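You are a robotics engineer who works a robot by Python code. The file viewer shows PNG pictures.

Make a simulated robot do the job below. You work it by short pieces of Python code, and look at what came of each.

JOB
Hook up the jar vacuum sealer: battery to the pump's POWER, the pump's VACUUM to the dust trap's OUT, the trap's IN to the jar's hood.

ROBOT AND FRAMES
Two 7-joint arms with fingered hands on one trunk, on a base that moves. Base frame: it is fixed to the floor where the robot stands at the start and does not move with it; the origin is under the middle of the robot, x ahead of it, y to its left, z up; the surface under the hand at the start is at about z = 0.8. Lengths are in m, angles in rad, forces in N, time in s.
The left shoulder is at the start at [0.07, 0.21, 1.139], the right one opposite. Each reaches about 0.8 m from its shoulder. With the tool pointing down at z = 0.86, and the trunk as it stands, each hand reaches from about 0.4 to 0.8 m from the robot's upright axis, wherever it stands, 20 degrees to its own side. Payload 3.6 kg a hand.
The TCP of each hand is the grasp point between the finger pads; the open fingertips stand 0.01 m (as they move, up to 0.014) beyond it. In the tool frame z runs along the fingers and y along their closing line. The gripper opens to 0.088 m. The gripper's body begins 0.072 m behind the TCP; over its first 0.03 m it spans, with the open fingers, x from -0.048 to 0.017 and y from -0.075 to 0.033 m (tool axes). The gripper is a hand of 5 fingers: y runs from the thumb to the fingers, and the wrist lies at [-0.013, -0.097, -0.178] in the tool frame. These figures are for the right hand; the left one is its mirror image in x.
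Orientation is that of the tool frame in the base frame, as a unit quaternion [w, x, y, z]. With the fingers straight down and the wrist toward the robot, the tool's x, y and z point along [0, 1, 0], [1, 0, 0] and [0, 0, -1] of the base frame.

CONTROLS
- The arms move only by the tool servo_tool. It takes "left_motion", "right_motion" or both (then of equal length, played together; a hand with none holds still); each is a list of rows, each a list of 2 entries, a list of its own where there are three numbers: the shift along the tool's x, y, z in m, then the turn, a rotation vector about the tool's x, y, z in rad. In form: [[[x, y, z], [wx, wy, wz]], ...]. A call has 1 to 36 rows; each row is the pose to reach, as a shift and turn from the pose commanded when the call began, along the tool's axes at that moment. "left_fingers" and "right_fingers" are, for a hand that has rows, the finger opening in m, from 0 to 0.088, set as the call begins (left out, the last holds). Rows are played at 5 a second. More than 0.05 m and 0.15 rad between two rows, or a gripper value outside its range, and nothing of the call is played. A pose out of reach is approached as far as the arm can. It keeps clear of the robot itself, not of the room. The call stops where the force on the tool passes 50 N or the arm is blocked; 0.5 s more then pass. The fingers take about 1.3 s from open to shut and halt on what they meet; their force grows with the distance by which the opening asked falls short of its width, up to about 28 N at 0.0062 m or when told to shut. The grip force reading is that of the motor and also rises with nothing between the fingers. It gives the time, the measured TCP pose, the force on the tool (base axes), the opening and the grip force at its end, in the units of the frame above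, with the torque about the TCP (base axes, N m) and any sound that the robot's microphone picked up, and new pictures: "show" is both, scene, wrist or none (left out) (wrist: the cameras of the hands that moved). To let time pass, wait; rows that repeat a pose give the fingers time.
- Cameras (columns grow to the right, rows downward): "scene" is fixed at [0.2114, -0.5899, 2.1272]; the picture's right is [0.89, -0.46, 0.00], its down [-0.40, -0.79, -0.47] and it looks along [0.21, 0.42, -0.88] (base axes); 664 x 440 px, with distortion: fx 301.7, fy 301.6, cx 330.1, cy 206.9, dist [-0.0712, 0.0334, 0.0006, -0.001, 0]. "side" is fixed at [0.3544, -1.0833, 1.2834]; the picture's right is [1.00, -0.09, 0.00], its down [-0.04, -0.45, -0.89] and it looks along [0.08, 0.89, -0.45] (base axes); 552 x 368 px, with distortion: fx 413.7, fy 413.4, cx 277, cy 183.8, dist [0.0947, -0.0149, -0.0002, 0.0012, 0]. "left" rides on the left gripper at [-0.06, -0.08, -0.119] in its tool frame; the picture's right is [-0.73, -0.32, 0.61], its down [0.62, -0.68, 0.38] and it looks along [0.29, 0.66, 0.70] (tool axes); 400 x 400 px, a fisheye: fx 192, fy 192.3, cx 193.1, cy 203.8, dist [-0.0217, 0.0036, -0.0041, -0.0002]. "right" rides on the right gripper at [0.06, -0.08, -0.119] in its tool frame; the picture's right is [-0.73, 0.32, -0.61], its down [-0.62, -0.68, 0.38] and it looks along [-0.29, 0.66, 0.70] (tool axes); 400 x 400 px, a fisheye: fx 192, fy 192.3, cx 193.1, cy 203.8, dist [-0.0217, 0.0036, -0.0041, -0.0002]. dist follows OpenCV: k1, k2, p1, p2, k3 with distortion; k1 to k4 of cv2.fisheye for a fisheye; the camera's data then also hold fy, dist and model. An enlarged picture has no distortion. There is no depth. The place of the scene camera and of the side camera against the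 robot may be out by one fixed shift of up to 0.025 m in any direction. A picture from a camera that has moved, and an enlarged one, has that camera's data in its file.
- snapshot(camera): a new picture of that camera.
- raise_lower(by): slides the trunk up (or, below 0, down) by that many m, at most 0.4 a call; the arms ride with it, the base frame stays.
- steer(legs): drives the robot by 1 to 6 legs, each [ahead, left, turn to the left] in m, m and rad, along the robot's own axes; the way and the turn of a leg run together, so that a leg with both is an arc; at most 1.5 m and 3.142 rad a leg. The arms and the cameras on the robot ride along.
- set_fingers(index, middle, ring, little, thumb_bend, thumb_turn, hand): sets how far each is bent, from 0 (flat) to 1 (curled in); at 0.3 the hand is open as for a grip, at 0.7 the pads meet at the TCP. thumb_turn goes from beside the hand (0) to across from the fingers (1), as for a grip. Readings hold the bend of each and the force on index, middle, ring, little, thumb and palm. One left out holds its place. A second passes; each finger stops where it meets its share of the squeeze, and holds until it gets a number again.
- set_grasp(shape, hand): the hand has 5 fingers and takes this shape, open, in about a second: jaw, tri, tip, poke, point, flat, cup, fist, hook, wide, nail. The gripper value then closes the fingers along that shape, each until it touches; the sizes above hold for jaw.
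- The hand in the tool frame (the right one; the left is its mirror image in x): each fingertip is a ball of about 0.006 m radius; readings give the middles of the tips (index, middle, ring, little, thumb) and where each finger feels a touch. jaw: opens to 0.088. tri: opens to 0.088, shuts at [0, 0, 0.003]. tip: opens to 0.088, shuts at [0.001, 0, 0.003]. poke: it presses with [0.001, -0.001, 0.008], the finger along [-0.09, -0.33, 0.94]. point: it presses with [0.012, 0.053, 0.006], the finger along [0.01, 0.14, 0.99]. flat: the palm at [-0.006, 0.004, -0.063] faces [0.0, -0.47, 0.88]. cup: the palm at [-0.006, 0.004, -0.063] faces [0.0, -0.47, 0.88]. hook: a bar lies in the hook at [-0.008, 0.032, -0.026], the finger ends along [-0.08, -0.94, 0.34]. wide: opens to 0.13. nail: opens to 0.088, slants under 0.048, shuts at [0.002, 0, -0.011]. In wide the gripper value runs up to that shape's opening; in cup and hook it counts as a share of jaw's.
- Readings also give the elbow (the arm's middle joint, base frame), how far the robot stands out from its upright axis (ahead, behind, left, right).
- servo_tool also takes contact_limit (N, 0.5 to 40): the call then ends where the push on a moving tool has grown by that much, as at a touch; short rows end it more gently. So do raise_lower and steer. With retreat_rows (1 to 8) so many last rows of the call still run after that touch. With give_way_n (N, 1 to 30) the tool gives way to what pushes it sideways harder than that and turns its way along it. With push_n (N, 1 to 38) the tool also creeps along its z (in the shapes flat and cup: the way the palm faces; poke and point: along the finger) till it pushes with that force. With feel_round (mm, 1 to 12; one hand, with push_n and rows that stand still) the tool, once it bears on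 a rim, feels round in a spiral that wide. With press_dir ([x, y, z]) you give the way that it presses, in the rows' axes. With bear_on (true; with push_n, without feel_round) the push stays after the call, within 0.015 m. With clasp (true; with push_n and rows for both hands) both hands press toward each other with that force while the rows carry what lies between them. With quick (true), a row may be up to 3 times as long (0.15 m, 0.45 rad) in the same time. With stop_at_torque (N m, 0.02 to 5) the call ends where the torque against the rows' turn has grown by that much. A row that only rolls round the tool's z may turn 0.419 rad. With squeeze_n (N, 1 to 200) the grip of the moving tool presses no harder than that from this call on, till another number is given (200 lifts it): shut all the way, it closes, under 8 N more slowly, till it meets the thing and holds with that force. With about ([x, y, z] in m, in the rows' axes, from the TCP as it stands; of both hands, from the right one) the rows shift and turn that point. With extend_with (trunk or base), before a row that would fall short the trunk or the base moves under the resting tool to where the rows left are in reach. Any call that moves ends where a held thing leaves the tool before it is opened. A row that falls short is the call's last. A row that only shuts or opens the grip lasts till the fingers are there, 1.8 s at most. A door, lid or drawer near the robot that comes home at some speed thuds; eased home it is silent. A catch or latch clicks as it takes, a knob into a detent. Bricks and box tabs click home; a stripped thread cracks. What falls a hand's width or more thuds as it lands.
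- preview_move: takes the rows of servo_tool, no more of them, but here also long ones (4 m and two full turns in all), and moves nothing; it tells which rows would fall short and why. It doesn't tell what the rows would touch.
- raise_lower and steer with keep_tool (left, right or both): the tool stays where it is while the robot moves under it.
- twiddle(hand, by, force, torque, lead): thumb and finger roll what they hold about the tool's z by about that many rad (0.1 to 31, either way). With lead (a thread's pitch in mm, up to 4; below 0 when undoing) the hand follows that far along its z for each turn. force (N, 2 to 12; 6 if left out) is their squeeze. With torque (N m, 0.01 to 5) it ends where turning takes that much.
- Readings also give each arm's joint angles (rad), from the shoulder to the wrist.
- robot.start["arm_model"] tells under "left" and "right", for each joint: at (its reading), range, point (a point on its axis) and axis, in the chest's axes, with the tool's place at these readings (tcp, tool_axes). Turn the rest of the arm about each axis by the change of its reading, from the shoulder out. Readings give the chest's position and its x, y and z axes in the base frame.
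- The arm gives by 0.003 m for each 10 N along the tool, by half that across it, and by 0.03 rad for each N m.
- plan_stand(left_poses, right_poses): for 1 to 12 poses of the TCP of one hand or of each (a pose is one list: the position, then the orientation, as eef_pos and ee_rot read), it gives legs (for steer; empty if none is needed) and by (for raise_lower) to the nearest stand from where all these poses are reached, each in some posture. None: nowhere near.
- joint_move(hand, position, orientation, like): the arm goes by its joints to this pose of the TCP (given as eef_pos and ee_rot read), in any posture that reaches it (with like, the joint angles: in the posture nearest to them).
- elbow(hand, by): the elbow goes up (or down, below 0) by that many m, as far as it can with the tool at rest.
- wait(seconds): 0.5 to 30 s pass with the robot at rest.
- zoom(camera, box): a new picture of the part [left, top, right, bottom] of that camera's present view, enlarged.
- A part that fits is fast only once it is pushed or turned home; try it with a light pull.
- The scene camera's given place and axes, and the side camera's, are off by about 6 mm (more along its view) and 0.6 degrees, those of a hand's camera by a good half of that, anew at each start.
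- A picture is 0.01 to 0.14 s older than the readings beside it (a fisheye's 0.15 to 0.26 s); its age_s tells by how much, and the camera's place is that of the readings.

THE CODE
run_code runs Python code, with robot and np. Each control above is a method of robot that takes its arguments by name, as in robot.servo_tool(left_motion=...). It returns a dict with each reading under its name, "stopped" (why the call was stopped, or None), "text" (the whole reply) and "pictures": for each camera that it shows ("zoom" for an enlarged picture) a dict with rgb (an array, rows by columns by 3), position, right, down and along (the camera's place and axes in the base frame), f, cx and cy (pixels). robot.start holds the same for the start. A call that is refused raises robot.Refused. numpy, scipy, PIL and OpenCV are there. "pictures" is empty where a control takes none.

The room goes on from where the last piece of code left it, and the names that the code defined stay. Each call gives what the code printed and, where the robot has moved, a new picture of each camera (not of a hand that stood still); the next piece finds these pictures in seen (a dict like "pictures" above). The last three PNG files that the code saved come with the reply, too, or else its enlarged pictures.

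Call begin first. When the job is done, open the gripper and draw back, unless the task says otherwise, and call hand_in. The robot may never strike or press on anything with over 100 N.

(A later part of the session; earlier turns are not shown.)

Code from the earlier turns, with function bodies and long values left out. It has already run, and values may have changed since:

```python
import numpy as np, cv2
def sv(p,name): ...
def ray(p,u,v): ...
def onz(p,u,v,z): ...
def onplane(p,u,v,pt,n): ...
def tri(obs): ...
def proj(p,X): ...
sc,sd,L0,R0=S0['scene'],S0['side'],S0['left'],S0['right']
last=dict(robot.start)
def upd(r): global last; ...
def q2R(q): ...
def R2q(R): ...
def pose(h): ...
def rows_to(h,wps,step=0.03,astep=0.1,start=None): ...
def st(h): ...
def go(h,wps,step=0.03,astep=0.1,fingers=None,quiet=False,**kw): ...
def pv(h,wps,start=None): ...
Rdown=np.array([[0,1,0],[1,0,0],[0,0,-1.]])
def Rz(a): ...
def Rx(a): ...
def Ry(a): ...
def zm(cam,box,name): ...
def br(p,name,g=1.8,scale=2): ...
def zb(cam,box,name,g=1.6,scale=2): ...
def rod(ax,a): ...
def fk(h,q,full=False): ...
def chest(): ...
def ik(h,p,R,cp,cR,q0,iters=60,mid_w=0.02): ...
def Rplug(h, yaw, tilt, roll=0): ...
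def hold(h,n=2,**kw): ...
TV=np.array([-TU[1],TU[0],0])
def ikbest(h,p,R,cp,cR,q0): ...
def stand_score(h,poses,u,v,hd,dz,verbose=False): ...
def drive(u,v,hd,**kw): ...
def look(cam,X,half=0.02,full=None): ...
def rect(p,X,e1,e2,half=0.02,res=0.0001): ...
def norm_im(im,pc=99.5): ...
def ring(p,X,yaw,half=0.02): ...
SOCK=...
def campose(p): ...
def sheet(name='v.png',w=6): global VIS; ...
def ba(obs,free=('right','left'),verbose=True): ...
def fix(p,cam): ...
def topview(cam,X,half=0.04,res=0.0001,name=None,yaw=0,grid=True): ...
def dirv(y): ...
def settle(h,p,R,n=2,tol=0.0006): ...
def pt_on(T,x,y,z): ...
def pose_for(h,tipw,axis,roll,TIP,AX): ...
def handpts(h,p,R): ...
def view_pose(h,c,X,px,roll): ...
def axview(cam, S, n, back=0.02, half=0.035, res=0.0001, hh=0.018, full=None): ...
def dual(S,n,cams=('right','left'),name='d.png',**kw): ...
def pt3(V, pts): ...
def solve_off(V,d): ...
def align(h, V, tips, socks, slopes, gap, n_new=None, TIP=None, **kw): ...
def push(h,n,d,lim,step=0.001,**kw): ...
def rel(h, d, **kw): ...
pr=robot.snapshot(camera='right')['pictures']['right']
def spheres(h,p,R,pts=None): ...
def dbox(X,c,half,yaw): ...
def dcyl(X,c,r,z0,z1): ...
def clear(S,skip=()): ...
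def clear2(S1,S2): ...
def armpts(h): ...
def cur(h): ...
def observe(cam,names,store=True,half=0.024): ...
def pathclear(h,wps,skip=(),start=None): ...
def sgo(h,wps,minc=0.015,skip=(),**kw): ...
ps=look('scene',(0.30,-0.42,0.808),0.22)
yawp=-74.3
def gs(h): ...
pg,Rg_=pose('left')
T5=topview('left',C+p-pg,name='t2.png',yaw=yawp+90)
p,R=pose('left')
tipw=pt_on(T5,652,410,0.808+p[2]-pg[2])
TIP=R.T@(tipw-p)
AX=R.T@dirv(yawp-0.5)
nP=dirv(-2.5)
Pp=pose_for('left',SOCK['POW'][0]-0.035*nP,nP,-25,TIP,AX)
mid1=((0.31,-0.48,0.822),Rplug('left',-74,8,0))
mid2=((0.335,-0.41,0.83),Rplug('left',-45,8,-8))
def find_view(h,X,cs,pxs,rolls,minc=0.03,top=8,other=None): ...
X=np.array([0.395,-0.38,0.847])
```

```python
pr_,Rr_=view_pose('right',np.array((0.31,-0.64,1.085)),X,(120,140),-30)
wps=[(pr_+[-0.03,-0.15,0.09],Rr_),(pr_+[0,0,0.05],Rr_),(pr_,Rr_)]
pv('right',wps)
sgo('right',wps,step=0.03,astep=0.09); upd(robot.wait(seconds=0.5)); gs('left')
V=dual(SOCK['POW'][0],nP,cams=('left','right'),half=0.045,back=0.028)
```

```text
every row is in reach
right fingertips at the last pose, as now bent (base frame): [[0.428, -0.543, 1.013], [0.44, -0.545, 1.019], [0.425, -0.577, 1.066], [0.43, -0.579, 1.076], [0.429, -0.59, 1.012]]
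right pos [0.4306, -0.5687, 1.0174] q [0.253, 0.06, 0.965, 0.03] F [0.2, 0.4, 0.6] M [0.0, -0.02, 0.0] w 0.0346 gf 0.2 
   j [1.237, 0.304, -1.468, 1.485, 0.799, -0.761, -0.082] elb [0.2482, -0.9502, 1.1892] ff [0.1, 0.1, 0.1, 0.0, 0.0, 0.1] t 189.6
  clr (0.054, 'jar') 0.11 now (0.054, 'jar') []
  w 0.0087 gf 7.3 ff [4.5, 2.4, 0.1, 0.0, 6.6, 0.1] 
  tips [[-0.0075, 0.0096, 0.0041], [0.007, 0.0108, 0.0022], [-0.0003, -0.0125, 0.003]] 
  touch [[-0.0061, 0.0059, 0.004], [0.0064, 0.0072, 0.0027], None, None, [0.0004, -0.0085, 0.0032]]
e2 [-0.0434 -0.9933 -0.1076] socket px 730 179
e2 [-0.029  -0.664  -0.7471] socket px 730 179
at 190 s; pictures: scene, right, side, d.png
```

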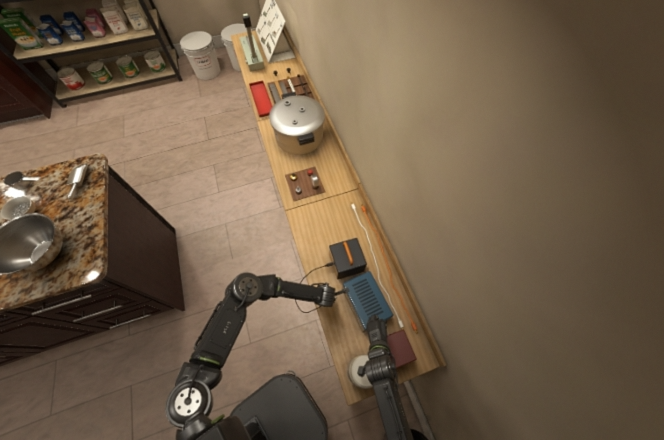

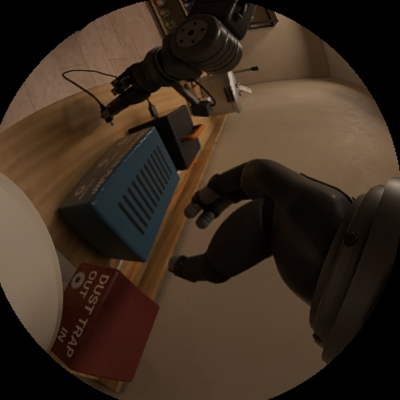

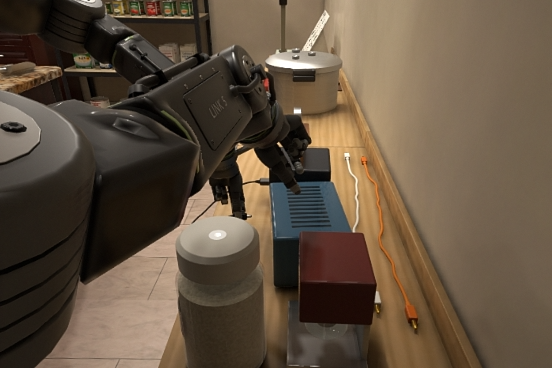

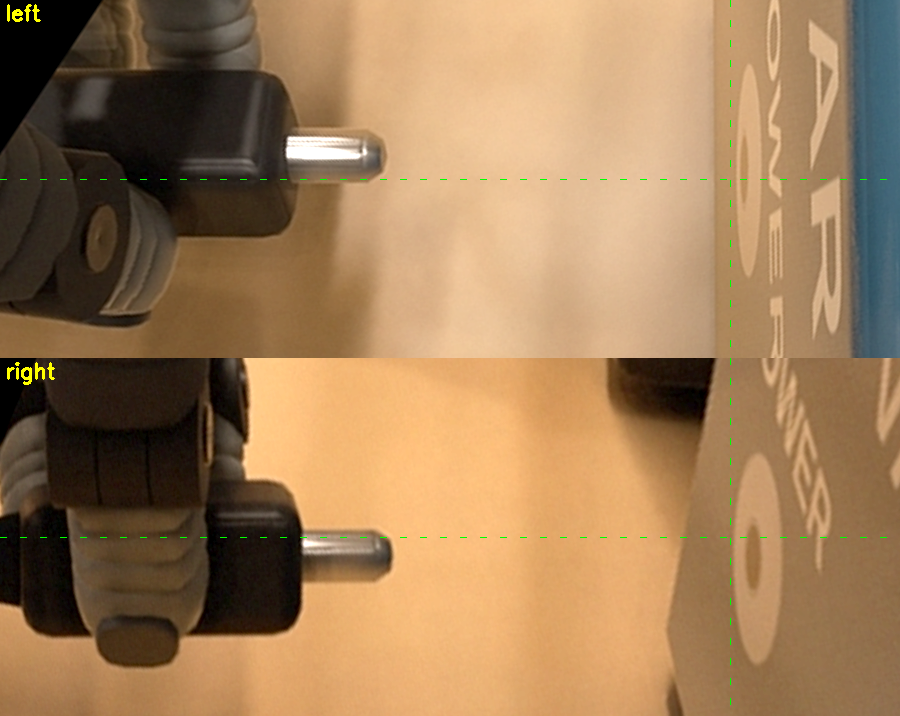

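```python
align('left',V,[(386,157),(392,555)],[(748,171),(757,558)],(0.005,-0.012),0.007,nP,TIP)
V=dual(SOCK['POW'][0],nP,cams=('left','right'))
```

```text
tip [ 0.3734 -0.3774  0.8428] sock [ 0.4102 -0.3804  0.8433] along 0.0369454180363198 shift [ 0.0299 -0.0026  0.0004] turn deg [0.0568 1.3003 0.4289] tipT [-0.0255 -0.0015  0.009 ]
left pos [0.3779, -0.3791, 0.8483] q [0.052, -0.007, 0.975, -0.215] F [-0.1, 0.3, 0.2] M [0.0, -0.02, 0.04] w 0.0078 gf 7.4 
   j [1.267, 0.642, -1.857, 1.18, 1.243, -1.065, 2.166] elb [0.0995, -0.3162, 1.1983] ff [4.4, 2.4, 0.1, 0.0, 6.6, 0.1] t 192.7
e2 [-0.0433 -0.9909 -0.1275] socket px 550 179
e2 [-0.029  -0.6639 -0.7473] socket px 550 179
at 193 s; pictures: scene, left, side, d.png
```

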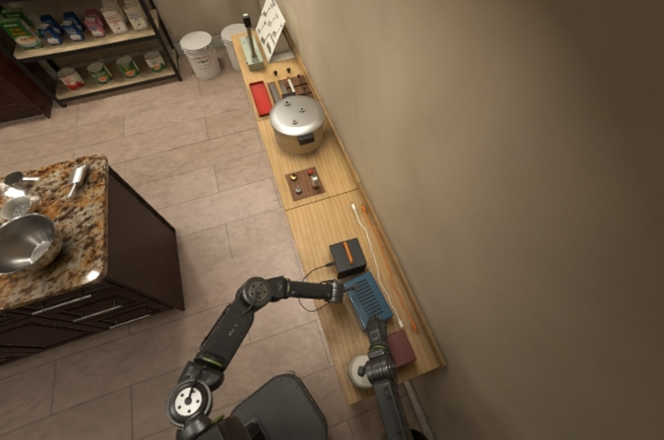

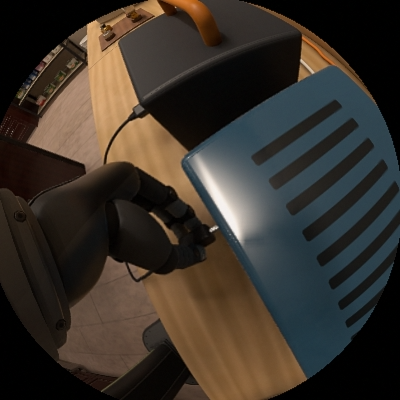

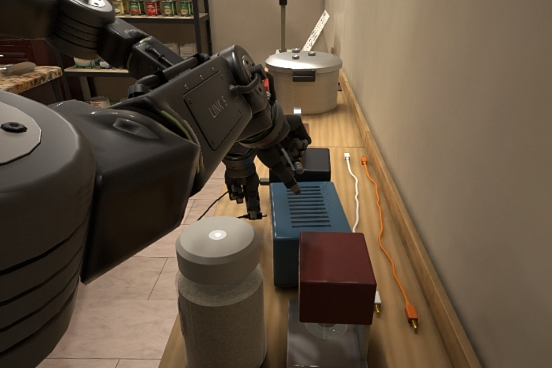

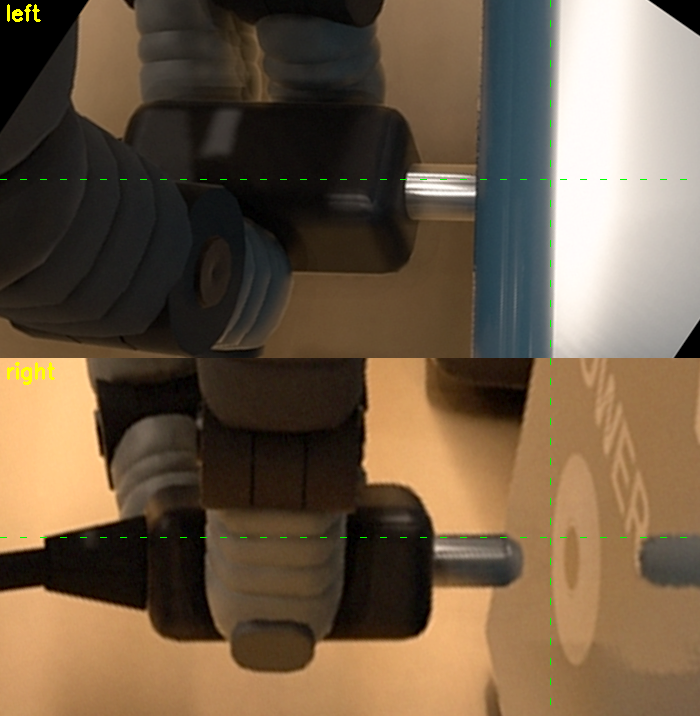

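```python
rel('left',-0.014*nP,step=0.004); rel('left',0.002*nP); upd(robot.wait(seconds=0.5))
V=dual(SOCK['POW'][0],nP,cams=('left','right'))
Tref=topview('left',np.array([0.43,-0.37,0.9]),half=0.035,name='t1.png')
```

```text
rel moved [-0.0146  0.001   0.0013] F [0.0, 0.3, -0.6] None []
rel moved [ 0.0013 -0.0002 -0.0017] F [-0.7, -0.5, 0.3] None []
e2 [-0.0432 -0.9905 -0.1308] socket px 550 179
e2 [-0.029  -0.664  -0.7471] socket px 550 179
at 196 s; pictures: scene, left, side, d.png, t1.png
```

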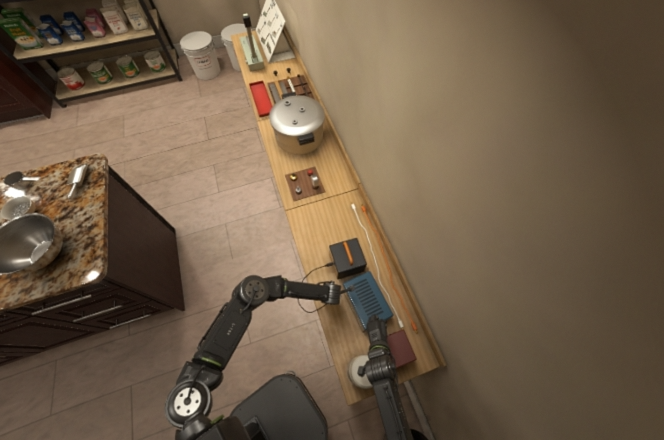

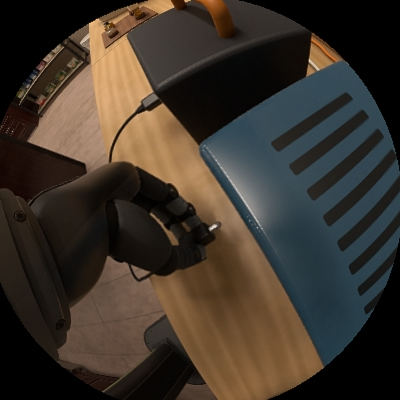

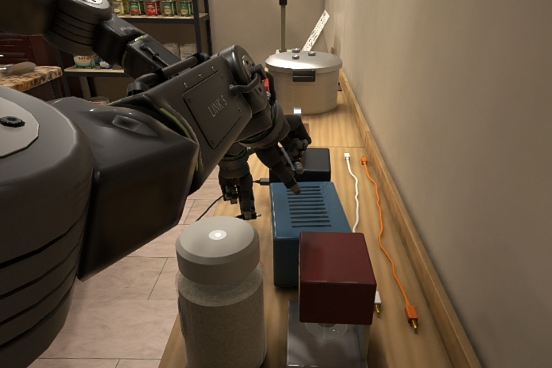

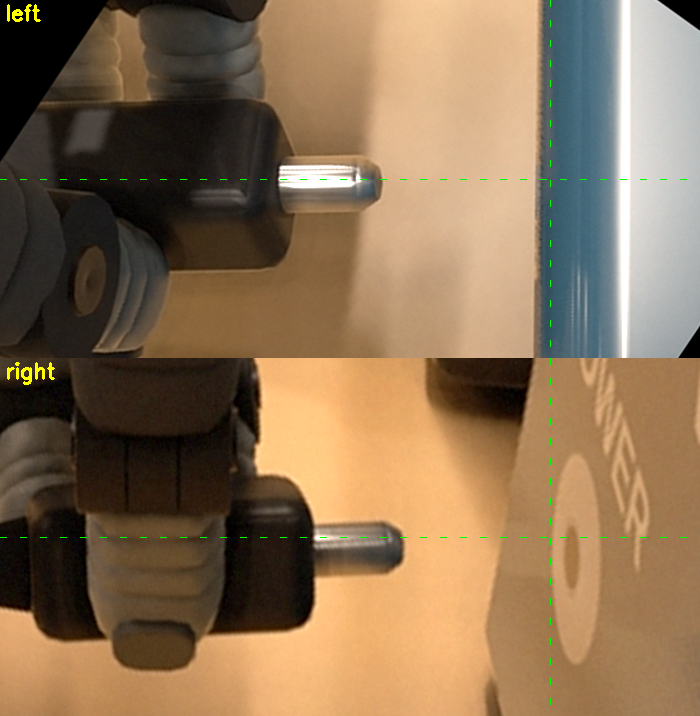

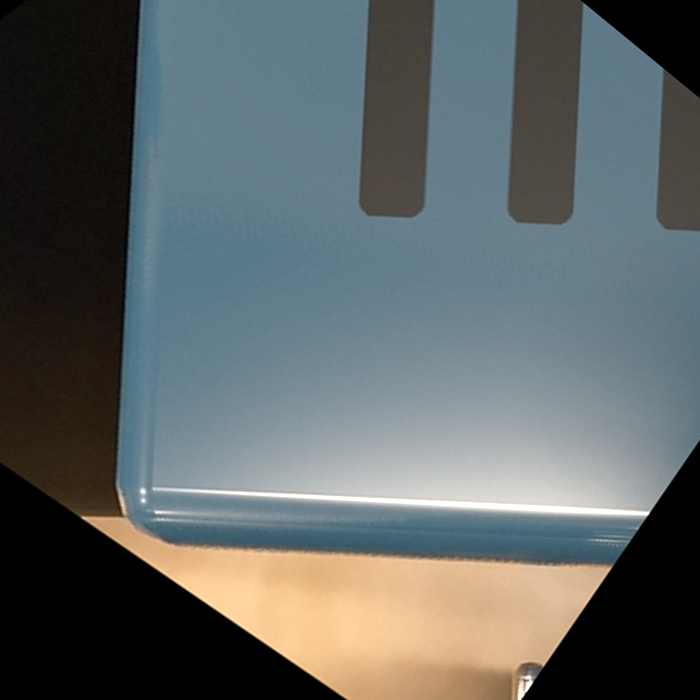

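```python
print(last['left_ee_rot']); gs('left')
d=solve_off(V,(-0.0009,0.0002)); print(d)
rel('left',0.0135*nP+d,step=0.003,fingers=0.003,squeeze_n=13); upd(robot.wait(seconds=0.5)); print(last['left_ee_rot']); gs('left')
V=dual(SOCK['POW'][0],nP,cams=('left','right'))
```

```text
[0.052, -0.007, 0.975, -0.215]
  w 0.0111 gf 7.2 ff [4.3, 2.7, 0.1, 0.1, 7.0, 0.0] 
  tips [[-0.0076, 0.0101, 0.0032], [0.0083, 0.0117, 0.0028], [-0.0002, -0.0121, 0.0016]] 
  touch [[-0.0078, 0.0056, 0.0023], [0.008, 0.0067, 0.0024], None, None, [0.0004, -0.0078, 0.0014]]
[ 0.      0.0011 -0.0012]
rel moved [ 0.0141  0.0013 -0.0007] F [-1.3, 0.7, 0.1] None []
[0.052, -0.007, 0.975, -0.215]
  w 0.01 gf 9.4 ff [5.3, 3.1, 0.0, 0.0, 8.3, 0.0] 
  tips [[-0.0068, 0.0094, 0.0026], [0.0083, 0.0117, 0.0028], [-0.0002, -0.0121, 0.0016]] 
  touch [[-0.0074, 0.0061, 0.0038], [0.0074, 0.0071, 0.0035], None, None, [0.0002, -0.0088, 0.0034]]
e2 [-0.0433 -0.9913 -0.1247] socket px 550 179
e2 [-0.029  -0.6639 -0.7473] socket px 550 179
at 198 s; pictures: scene, left, side, d.png
```

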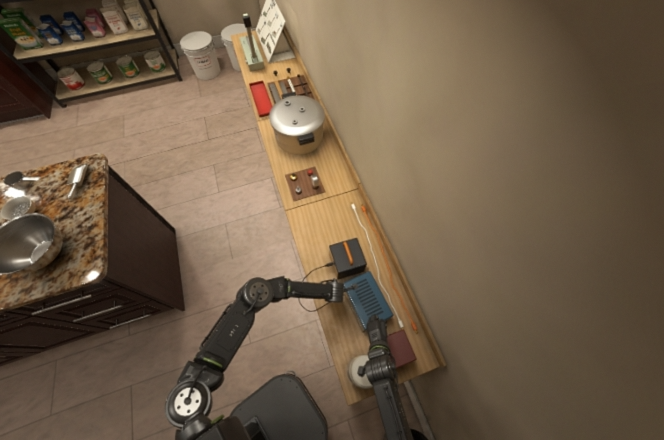

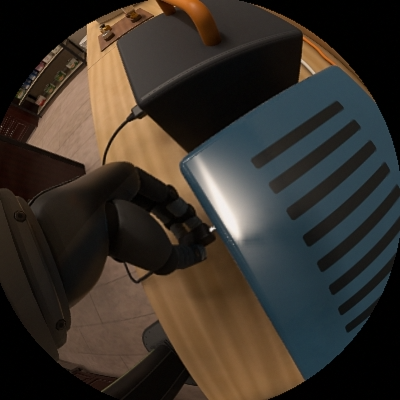

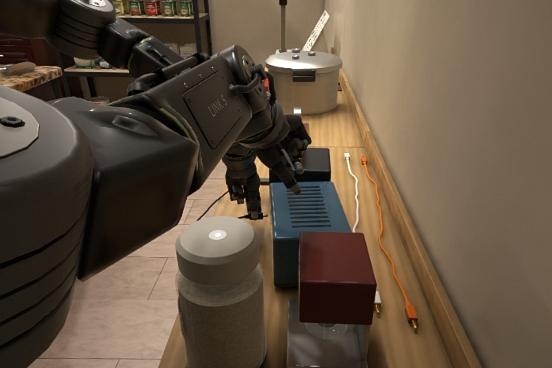

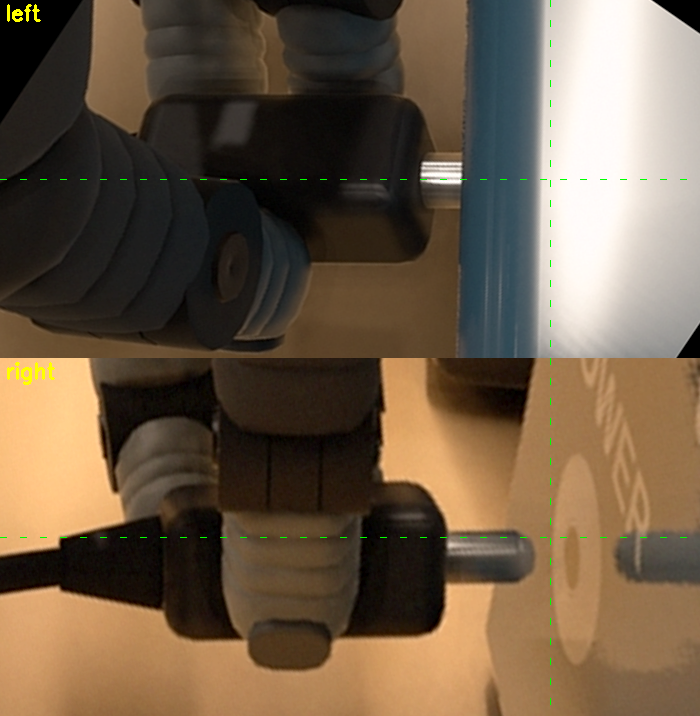

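```python
r=push('left',nP,0.011,4); gs('left')
V=dual(SOCK['POW'][0],nP,cams=('right',))
```

```text
STOPPED stopped in row 11 (left hand): the force on the tool changed by as much as was asked; the commanded pose now lies on the row's line, as far along as the tool got
moved 0.0081 F [-2.9, 1.7, -1.4] Fn -3.0 M [0.02, 0.04, 0.01] gf 12.7 []
  w 0.0084 gf 12.7 ff [7.2, 5.2, 0.0, 0.0, 11.1, 0.0] 
  tips [[-0.0083, 0.0097, 0.0027], [0.0071, 0.0105, 0.0026], [0.0009, -0.0108, 0.002]] 
  touch [[-0.0088, 0.0061, 0.0033], [0.0065, 0.0068, 0.0027], None, None, [0.0014, -0.0069, 0.0019]]
e2 [-0.029  -0.6644 -0.7468] socket px 550 179
at 201 s; pictures: scene, left, side, d.png
```

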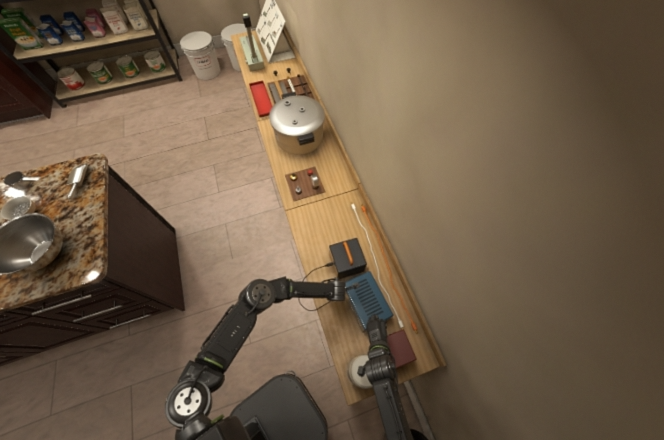

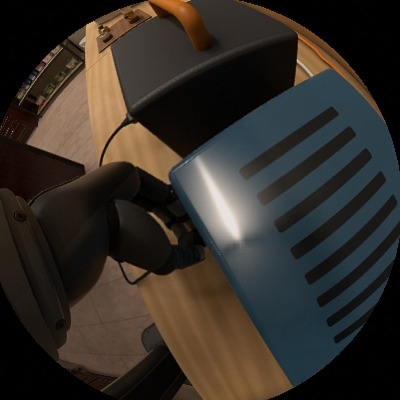

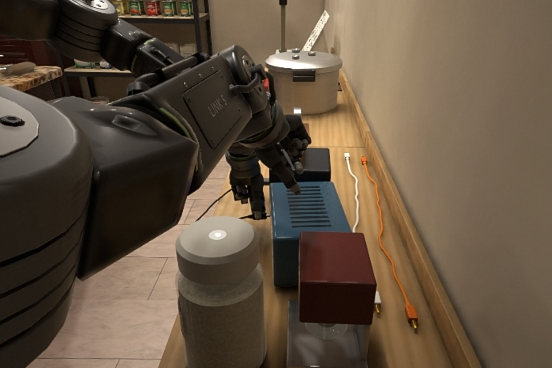

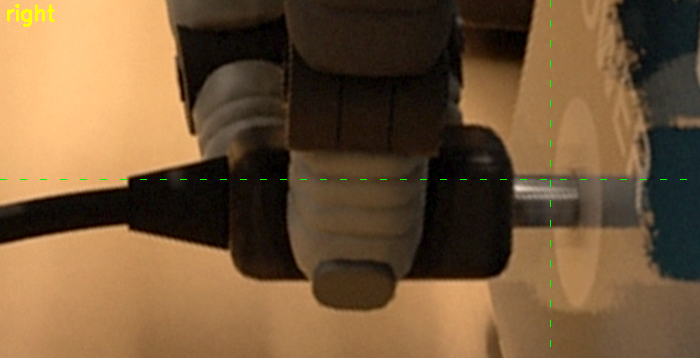

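```python
dd=nP+np.array([0,0.03,-0.03])
r=push('left',dd,0.013,15,squeeze_n=24,fingers=0.0); gs('left')
V=dual(SOCK['POW'][0],nP,cams=('right',))
```

```text
moved 0.0095 F [-9.8, -0.1, 1.1] Fn -9.8 M [0.0, 0.03, -0.02] gf 24.4 ['heard: snap']
  w 0.0078 gf 24.4 ff [11.8, 10.2, 0.0, 0.1, 23.2, 0.1] 
  tips [[-0.0031, 0.0097, 0.0031], [0.0099, 0.0105, 0.0019], [0.0041, -0.0108, 0.0016]] 
  touch [[-0.0028, 0.0054, 0.0033], [0.0098, 0.008, 0.0021], None, None, [0.0041, -0.0082, 0.0018]]
e2 [-0.0291 -0.6674 -0.7442] socket px 550 179
at 204 s; pictures: scene, left, side, d.png
```

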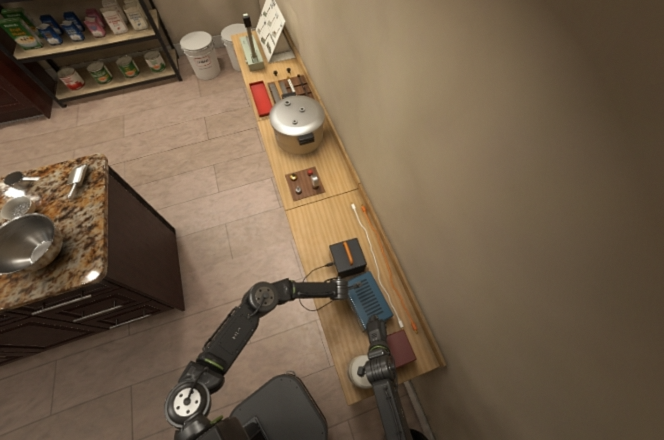

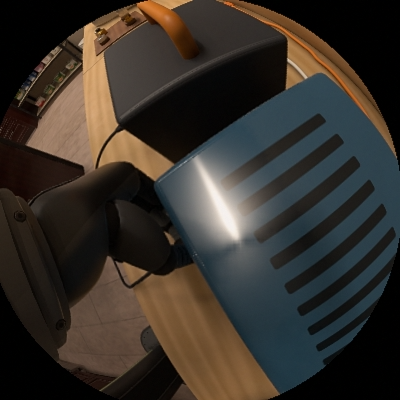

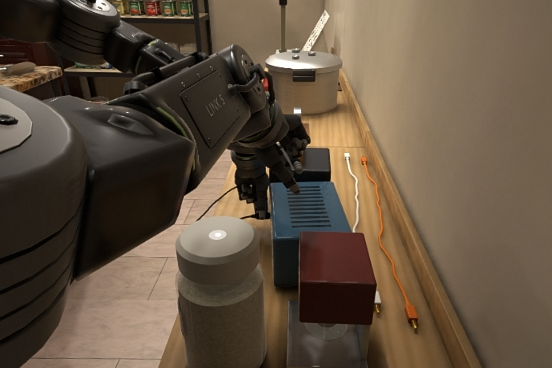

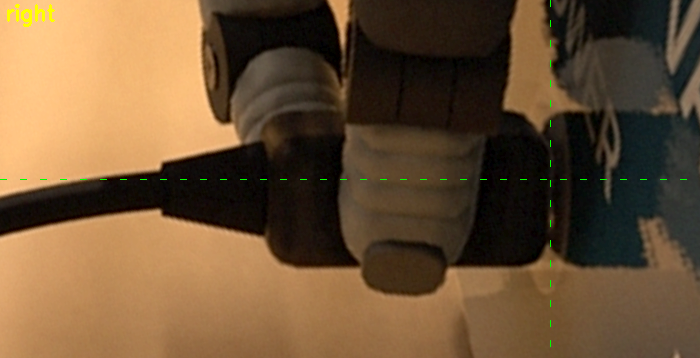

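```python
def finish(h,n,extra=0.001,openw=0.035,pull=1.5):
    if extra: rel(h,extra*n)
    for i in range(12):
        F=np.array(last[h+'_force'])@n
        if F>pull: break
        rel(h,-(0.002 if F<-4 else 0.001)*n,rest=3)
    print('pull',np.array(last[h+'_force'])@n)
    rel(h,0.001*n)
    hold(h,5,fingers=openw)
finish('left',nP)
p,R=pose('left')
go('left',[(p-0.015*R[:,2]-0.003*nP,R),(p-0.03*R[:,2]-0.012*nP,R),(p-0.035*R[:,2]-0.035*nP,R)],step=0.008); upd(robot.wait(seconds=0.5))
V=dual(SOCK['POW'][0],nP,cams=('left','right'),back=0.012,half=0.03,res=0.00007)
print((V[0]['o']-SOCK['POW'][0])@nP)
```

```text
rel moved [ 0.0003 -0.0001 -0.0002] F [-11.2, 0.0, 2.4] None []
rel moved [-0.0003  0.0001  0.0002] F [-8.2, -1.1, 1.4] None []
rel moved [-0.0004  0.0001 -0.0001] F [-6.1, -2.1, 2.8] None []
rel moved [ 0.     -0.0002 -0.0004] F [-0.1, -0.2, 2.5] None []
rel moved [-0.0004 -0.0002 -0.0001] F [2.6, -0.1, 2.2] None []
pull 2.601887314849364
rel moved [0.0001 0.     0.0002] F [0.8, -1.8, 1.0] None []
left pos [0.355, -0.3626, 0.8782] q [0.052, -0.006, 0.975, -0.215] F [0.1, -0.5, 0.3] M [0.0, 0.03, 0.03] w 0.0359 gf 0.0 
   j [1.3, 0.77, -1.834, 1.344, 1.208, -1.114, 2.189] elb [0.0759, -0.2919, 1.2179] ff [0.0, 0.0, 0.1, 0.0, 0.1, 0.0] t 213.9
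e2 [-0.0436 -0.999  -0.0109] socket px 599 257
e2 [-0.0291 -0.6658 -0.7456] socket px 599 257
-0.003631120593608822
at 214 s; pictures: scene, left, side, d.png
```

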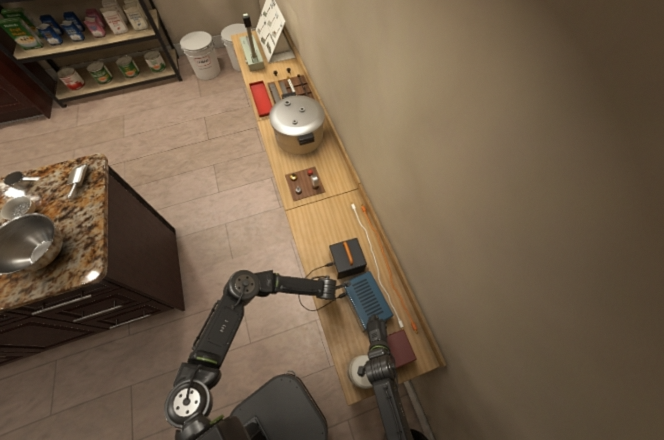

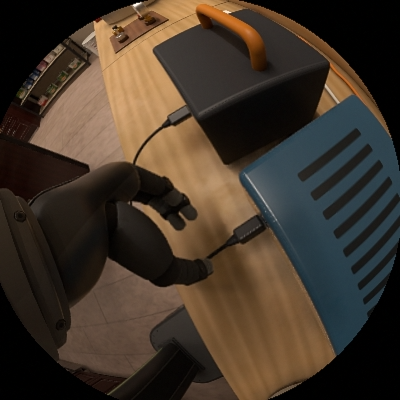

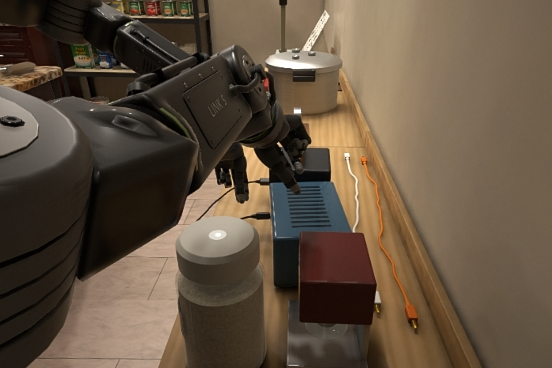

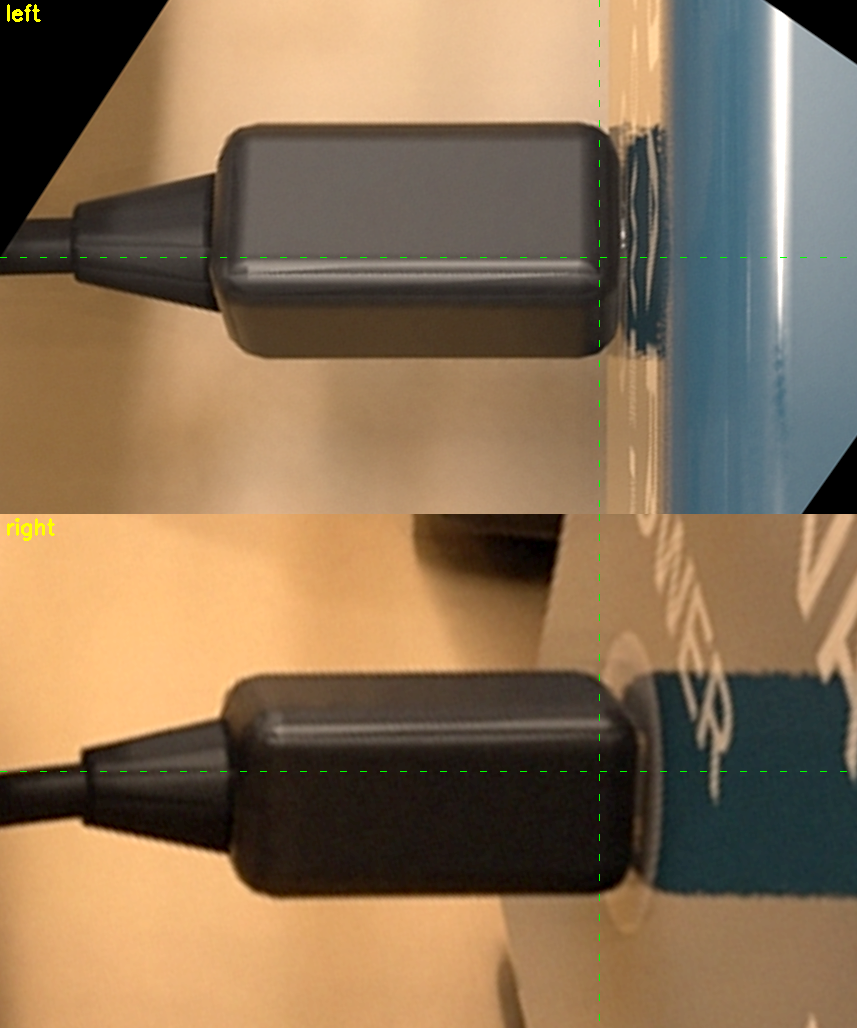

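```python
p,R=pose('left')
sgo('left',[(p+[-0.02,0.0,0.06],R),((0.30,-0.42,1.08),Rplug('left',-35,10,-15))],step=0.03)
p,R=pose('right')
sgo('right',[(p+[0,0,0.05],R),((0.45,-0.80,1.07),Rz(83)@Ry(-50)@Rdown)],step=0.03)
upd(robot.set_grasp(shape='poke',hand='right'))
Rk=Rz(83)@Ry(-55)@Rdown
nT=dirv(-7); vT=dirv(83)
sgo('right',((0.463,-0.77,0.915),Rk),step=0.02); upd(robot.wait(seconds=0.5))
print(last['right_fingertips'])
pr=fix(robot.snapshot(camera='right')['pictures']['right'],'right'); br(pr,'z1.png')
ps=look('scene',(0.44,-0.66,0.88),0.14); br(ps,'z2.png',1.1,1.5)
```

```text
left pos [0.3017, -0.415, 1.08] q [0.044, 0.285, 0.945, -0.153] F [0.2, 0.1, 0.5] M [-0.02, -0.04, 0.03] w 0.0358 gf 0.0 
   j [1.916, 1.009, -2.044, 2.042, 1.229, -1.286, 1.962] elb [0.02, -0.2457, 1.3414] ff [0.0, 0.0, 0.0, 0.0, 0.0, 0.1] t 217.1
  clr (0.042, 'pump') 0.12 now (0.187, 'pump') []
right pos [0.4509, -0.8006, 1.0697] q [0.026, 0.057, 0.904, 0.422] F [0.4, 0.4, 0.1] M [-0.03, 0.0, 0.0] w 0.0346 gf 0.1 
   j [0.735, 0.752, -0.716, 1.267, 2.475, -1.019, -1.538] elb [0.1618, -1.0984, 1.1279] ff [0.0, 0.0, 0.0, 0.0, 0.0, 0.0] t 220.4
  clr (0.06, 'jar') 0.115 now (0.109, 'wall') []
right pos [0.4619, -0.7732, 0.9246] q [0.028, 0.054, 0.886, 0.461] F [-0.7, 0.0, -0.6] M [0.0, 0.03, -0.02] w 0.0 gf 0.1 
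   j [0.853, 0.314, -0.831, 0.295, 2.618, -1.428, -2.101] elb [0.204, -0.9684, 1.1076] ff [0.0, 0.0, 0.0, 0.0, 0.1, 0.0] t 224.3
  clr (0.035, 'trap') 0.337 now (0.038, 'trap') ['right hand out of reach, approached as far as the arm can: row 8 (row 8: joint 5, 6 at its end (1 is at the shoulder); short by 0.009 m and 0.0 rad)']
Traceback (most recent call last):
  File "code54", line 9, in <module>
    sgo('right',((0.463,-0.77,0.915),Rk),step=0.02); upd(robot.wait(seconds=0.5))
    ~~~^^^^^^^^^^^^^^^^^^^^^^^^^^^^^^^^^^^^^^^^^^^^
  File "code35", line 31, in sgo
    if any('out of reach' in l for l in short): raise Exception('short')
                                                ^^^^^^^^^^^^^^^^^^^^^^^^
Exception: short
at 224 s; pictures: scene, right, left, side
```

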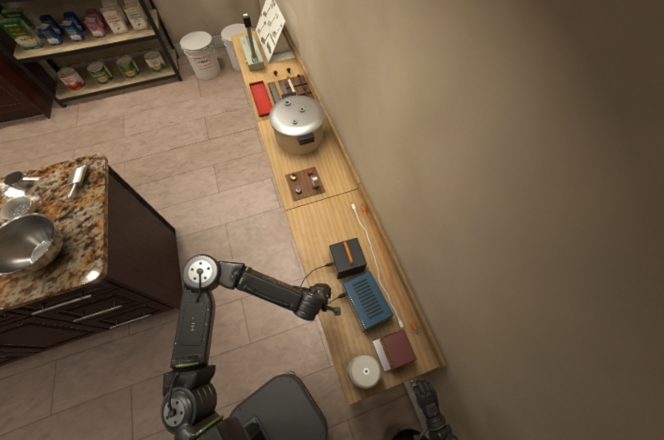

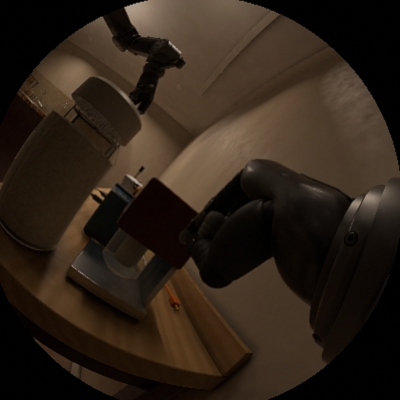

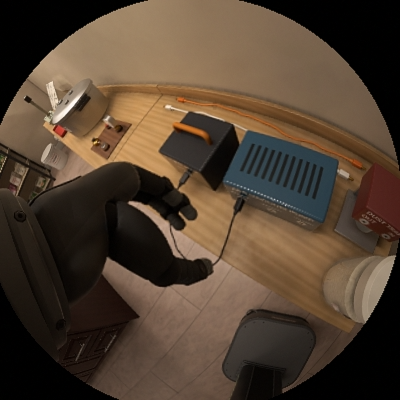

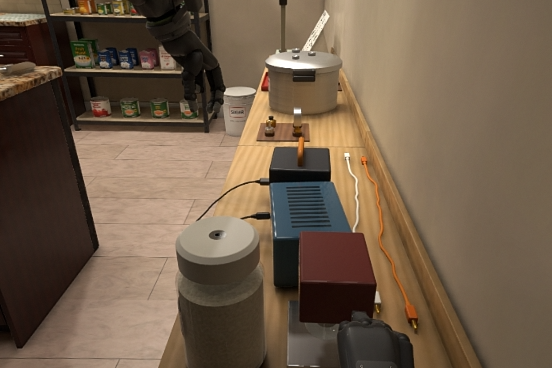

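```python
Rk=Rz(70)@Ry(-35)@Rdown
pv('right',[((0.463,-0.765,0.925),Rk),((0.467,-0.72,0.92),Rk)])
sgo('right',((0.463,-0.765,0.925),Rk),step=0.01,astep=0.06); upd(robot.wait(seconds=0.5))
print(last['right_fingertips'])
side0=look('side',(0.455,-0.66,0.90),0.09); br(side0,'z1.png',1.2,1.5)
r=push('right',vT,0.05,1.5,step=0.003); gs('right'); st('right')
pr=fix(robot.snapshot(camera='right')['pictures']['right'],'right'); br(pr,'z2.png')
```

```text
every row is in reach
right fingertips at the last pose, as now bent (base frame): [[0.464, -0.718, 0.918], [0.464, -0.745, 0.95], [0.475, -0.756, 0.954], [0.483, -0.764, 0.959], [0.453, -0.739, 0.946]]
right pos [0.4619, -0.7635, 0.9249] q [0.051, 0.166, 0.939, 0.295] F [0.2, 0.9, -0.5] M [0.03, -0.02, 0.01] w 0.0 gf 0.0 
   j [0.679, 0.637, -0.908, 1.182, 2.262, -0.653, -1.522] elb [0.1582, -1.0651, 1.0949] ff [0.0, 0.0, 0.0, 0.1, 0.0, 0.0] t 226.3
  clr (0.025, 'trap') 0.366 now (0.023, 'trap') []
[[0.0022, -0.0003, 0.0018], [-0.0072, -0.0026, -0.0393], [-0.0217, -0.0054, -0.0458], [-0.031, -0.0066, -0.0525], [0.006, -0.0026, -0.0336]]
STOPPED stopped in row 17 (right hand): the force on the tool changed by as much as was asked; the commanded pose now lies on the row's line, as far along as the tool got
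moved 0.043 F [-0.8, -1.0, -0.1] Fn -1.1 M [-0.03, 0.04, -0.01] gf 0.0 []
  w 0.0 gf 0.0 ff [1.1, 0.0, 0.0, 0.1, 0.1, 0.0] 
  tips [[0.0014, -0.001, 0.0021], [-0.0072, -0.0026, -0.0393], [0.0045, -0.003, -0.0351]] 
  touch [[0.0039, 0.0019, 0.0093], None, None, None, None]
right pos [0.4668, -0.7209, 0.9253] q [0.051, 0.166, 0.939, 0.296] F [-0.8, -1.0, -0.1] M [-0.03, 0.04, -0.01] w 0.0 gf 0.0 
   j [0.719, 0.546, -0.939, 1.147, 2.197, -0.602, -1.468] elb [0.1685, -1.042, 1.0931] ff [1.1, 0.0, 0.0, 0.1, 0.1, 0.0] t 230.7
at 231 s; pictures: scene, right, side, z1.png, z2.png
```

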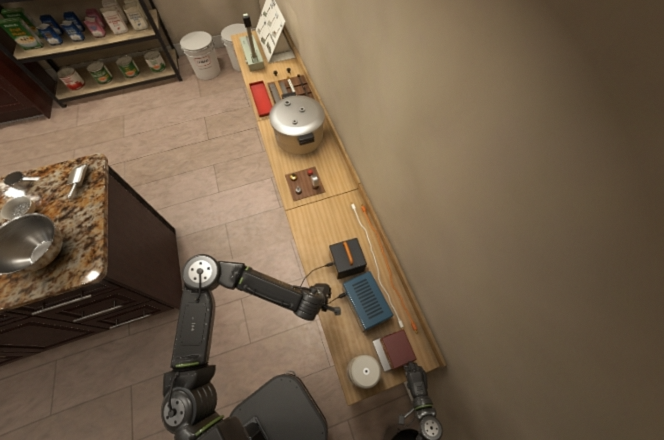

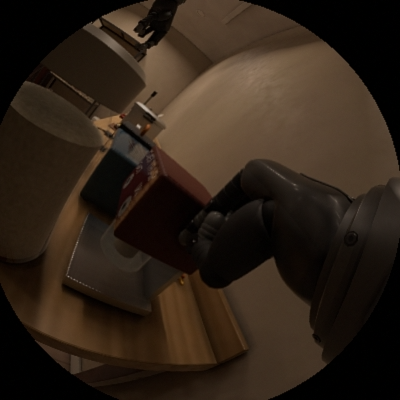

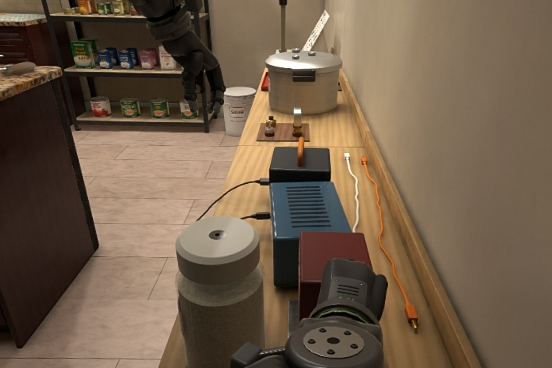

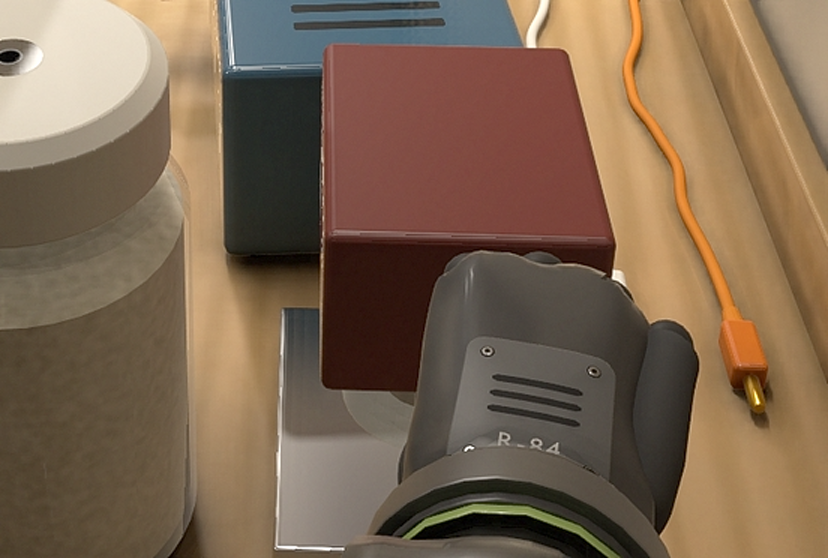

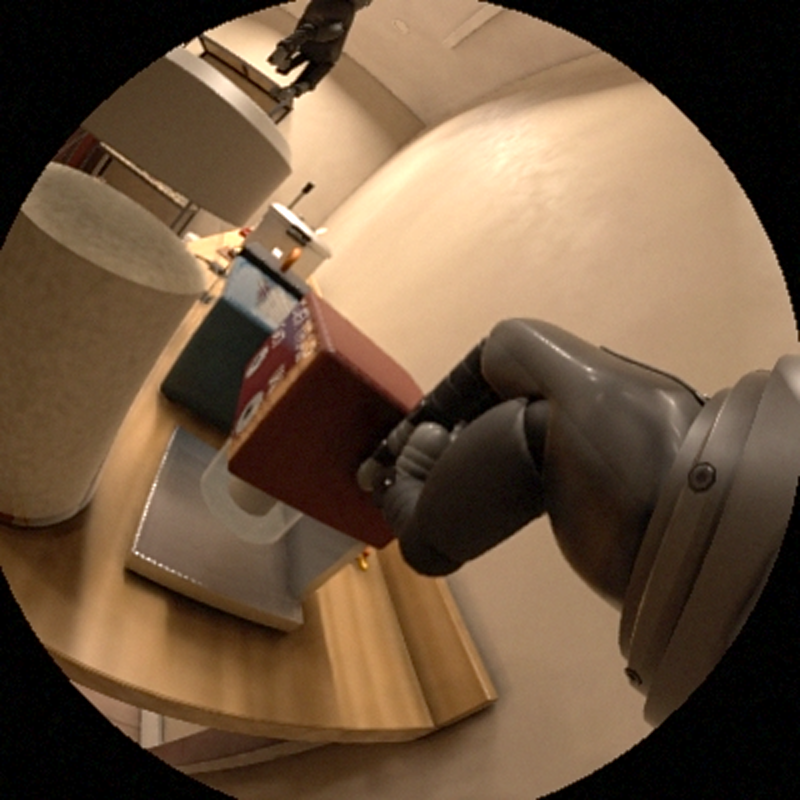

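```python
def sz(): return robot.zoom(camera='side',box=[270,215,390,325])['pictures']['zoom']
z0=sz(); sv(z0,'z1.png'); print(z0['rgb'].shape,z0['f'])
def shift(a,b,cx,cy,h=22,s=25):
    A=a['rgb'].astype(np.float32).sum(2); B=b['rgb'].astype(np.float32).sum(2)
    T=A[cy-h:cy+h,cx-h:cx+h]; y0=max(0,cy-h-s); x0=max(0,cx-h-s); W=B[y0:cy+h+s,x0:cx+h+s]
    M=cv2.matchTemplate(W,T,cv2.TM_CCOEFF_NORMED); iy,ix=np.unravel_index(M.argmax(),M.shape); return (int(ix+x0-(cx-h)),int(iy+y0-(cy-h)))
def repx(z,uv):
    o,d=ray(sd,*uv); return np.round(proj(z,o+d)).astype(int)
ph=repx(z0,(301,233)); pf_=repx(z0,(290,302)); print(ph,pf_)
for i in range(8):
    rel('right',0.0015*vT,rest=3); z1=sz()
    s1=shift(z0,z1,*ph); s2=shift(z0,z1,*pf_); F=-np.array(last['right_force'])@vT
    print('   F',round(F,1),'head',s1,'foot',s2)
    if F>13 or abs(s1[1])>=4: break
sv(z1,'z2.png')
rel('right',-0.02*vT,step=0.002); z1=sz(); print(shift(z0,z1,*ph),shift(z0,z1,*pf_))
```

```text
(372, 552, 3) 1414.7
[178  62] [140 296]
rel moved [ 0.0004 -0.0002  0.0002] F [-1.2, -2.1, 1.0] None []
   F 2.2 head (0, 0) foot (0, 0)
rel moved [ 0.0007 -0.001   0.    ] F [0.0, -5.5, -0.8] None []
   F 5.5 head (0, 0) foot (0, 0)
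rel moved [ 0.     -0.0003  0.    ] F [-2.8, -7.0, 0.7] None []
   F 7.3 head (0, 0) foot (0, 0)
rel moved [-0.0009  0.0013  0.001 ] F [-3.7, -10.5, 2.0] None []
   F 10.9 head (0, 0) foot (0, 0)
rel moved [0.0001 0.0017 0.0004] F [-4.3, -11.2, 1.7] None []
   F 11.6 head (0, 0) foot (0, 0)
rel moved [0.0001 0.0004 0.0012] F [-2.6, -10.3, 4.3] None []
   F 10.5 head (0, 0) foot (0, -1)
rel moved [ 0.0032  0.0016 -0.0027] F [1.9, -7.4, -0.3] None []
   F 7.1 head (0, 0) foot (0, 0)
rel moved [-0.0014  0.0028  0.0022] F [-1.1, -7.4, 0.2] None []
   F 7.5 head (0, 0) foot (0, 0)
rel moved [-0.003  -0.0146 -0.0022] F [-0.1, 0.3, 0.3] None []
(0, 0) (0, 0)
at 244 s; pictures: scene, right, side, z1.png, z2.png
```

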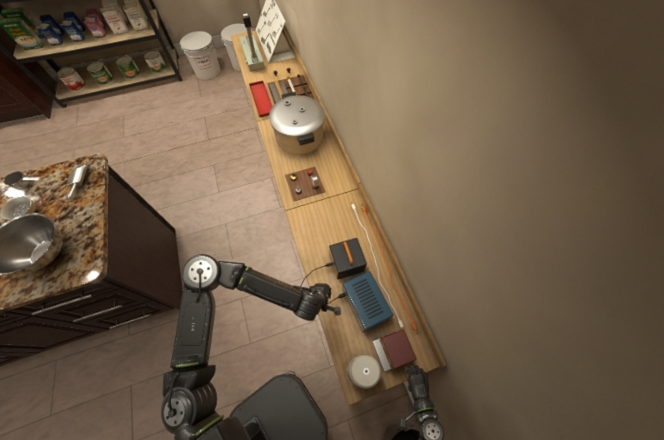

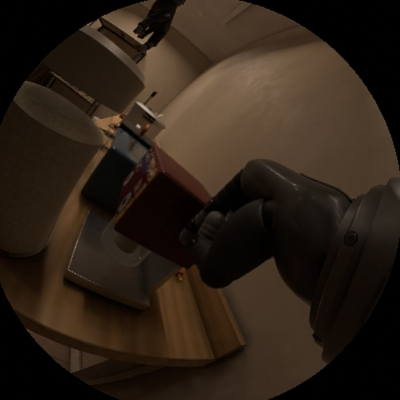

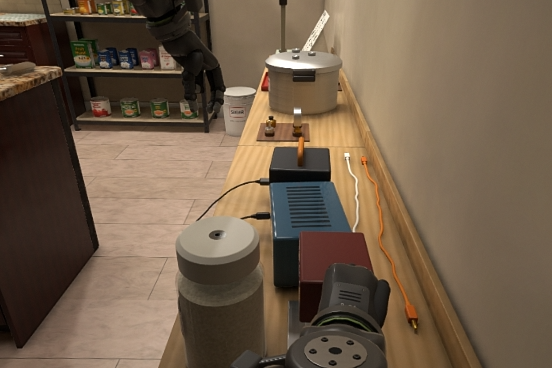

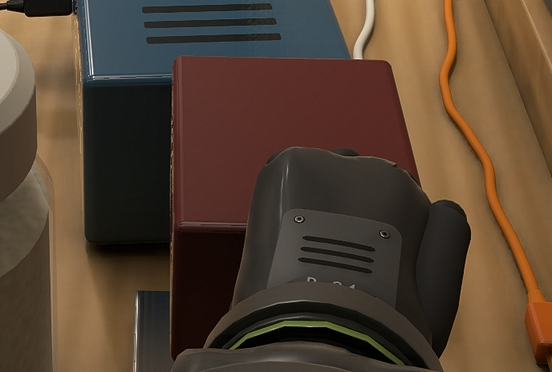

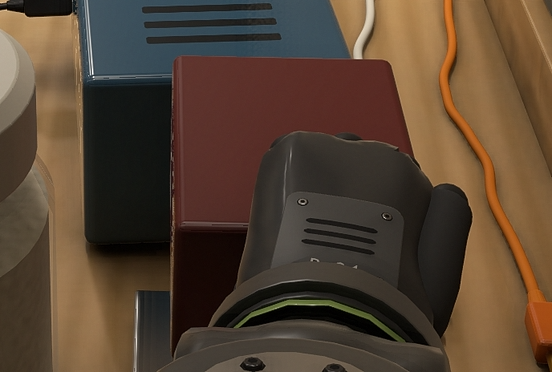

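```python
p,R=pose('right')
J=np.array([0.323,-0.663,0.85]); Rk=Rz(78)@Ry(-42)@Rdown
start=J-0.095*TV
wps=[(p-0.04*vT,R),(start-0.02*TV+[0,0,0.04],Rk),(start,Rk)]
pv('right',wps+[(J-0.045*TV,Rk)])
print(pathclear('right',wps))
```

```text
every row is in reach
right fingertips at the last pose, as now bent (base frame): [[0.315, -0.708, 0.847], [0.318, -0.739, 0.877], [0.33, -0.748, 0.88], [0.339, -0.755, 0.884], [0.307, -0.733, 0.874]]
((-0.001, 'trap'), 0.347)
at 244 s; pictures: scene, side
```

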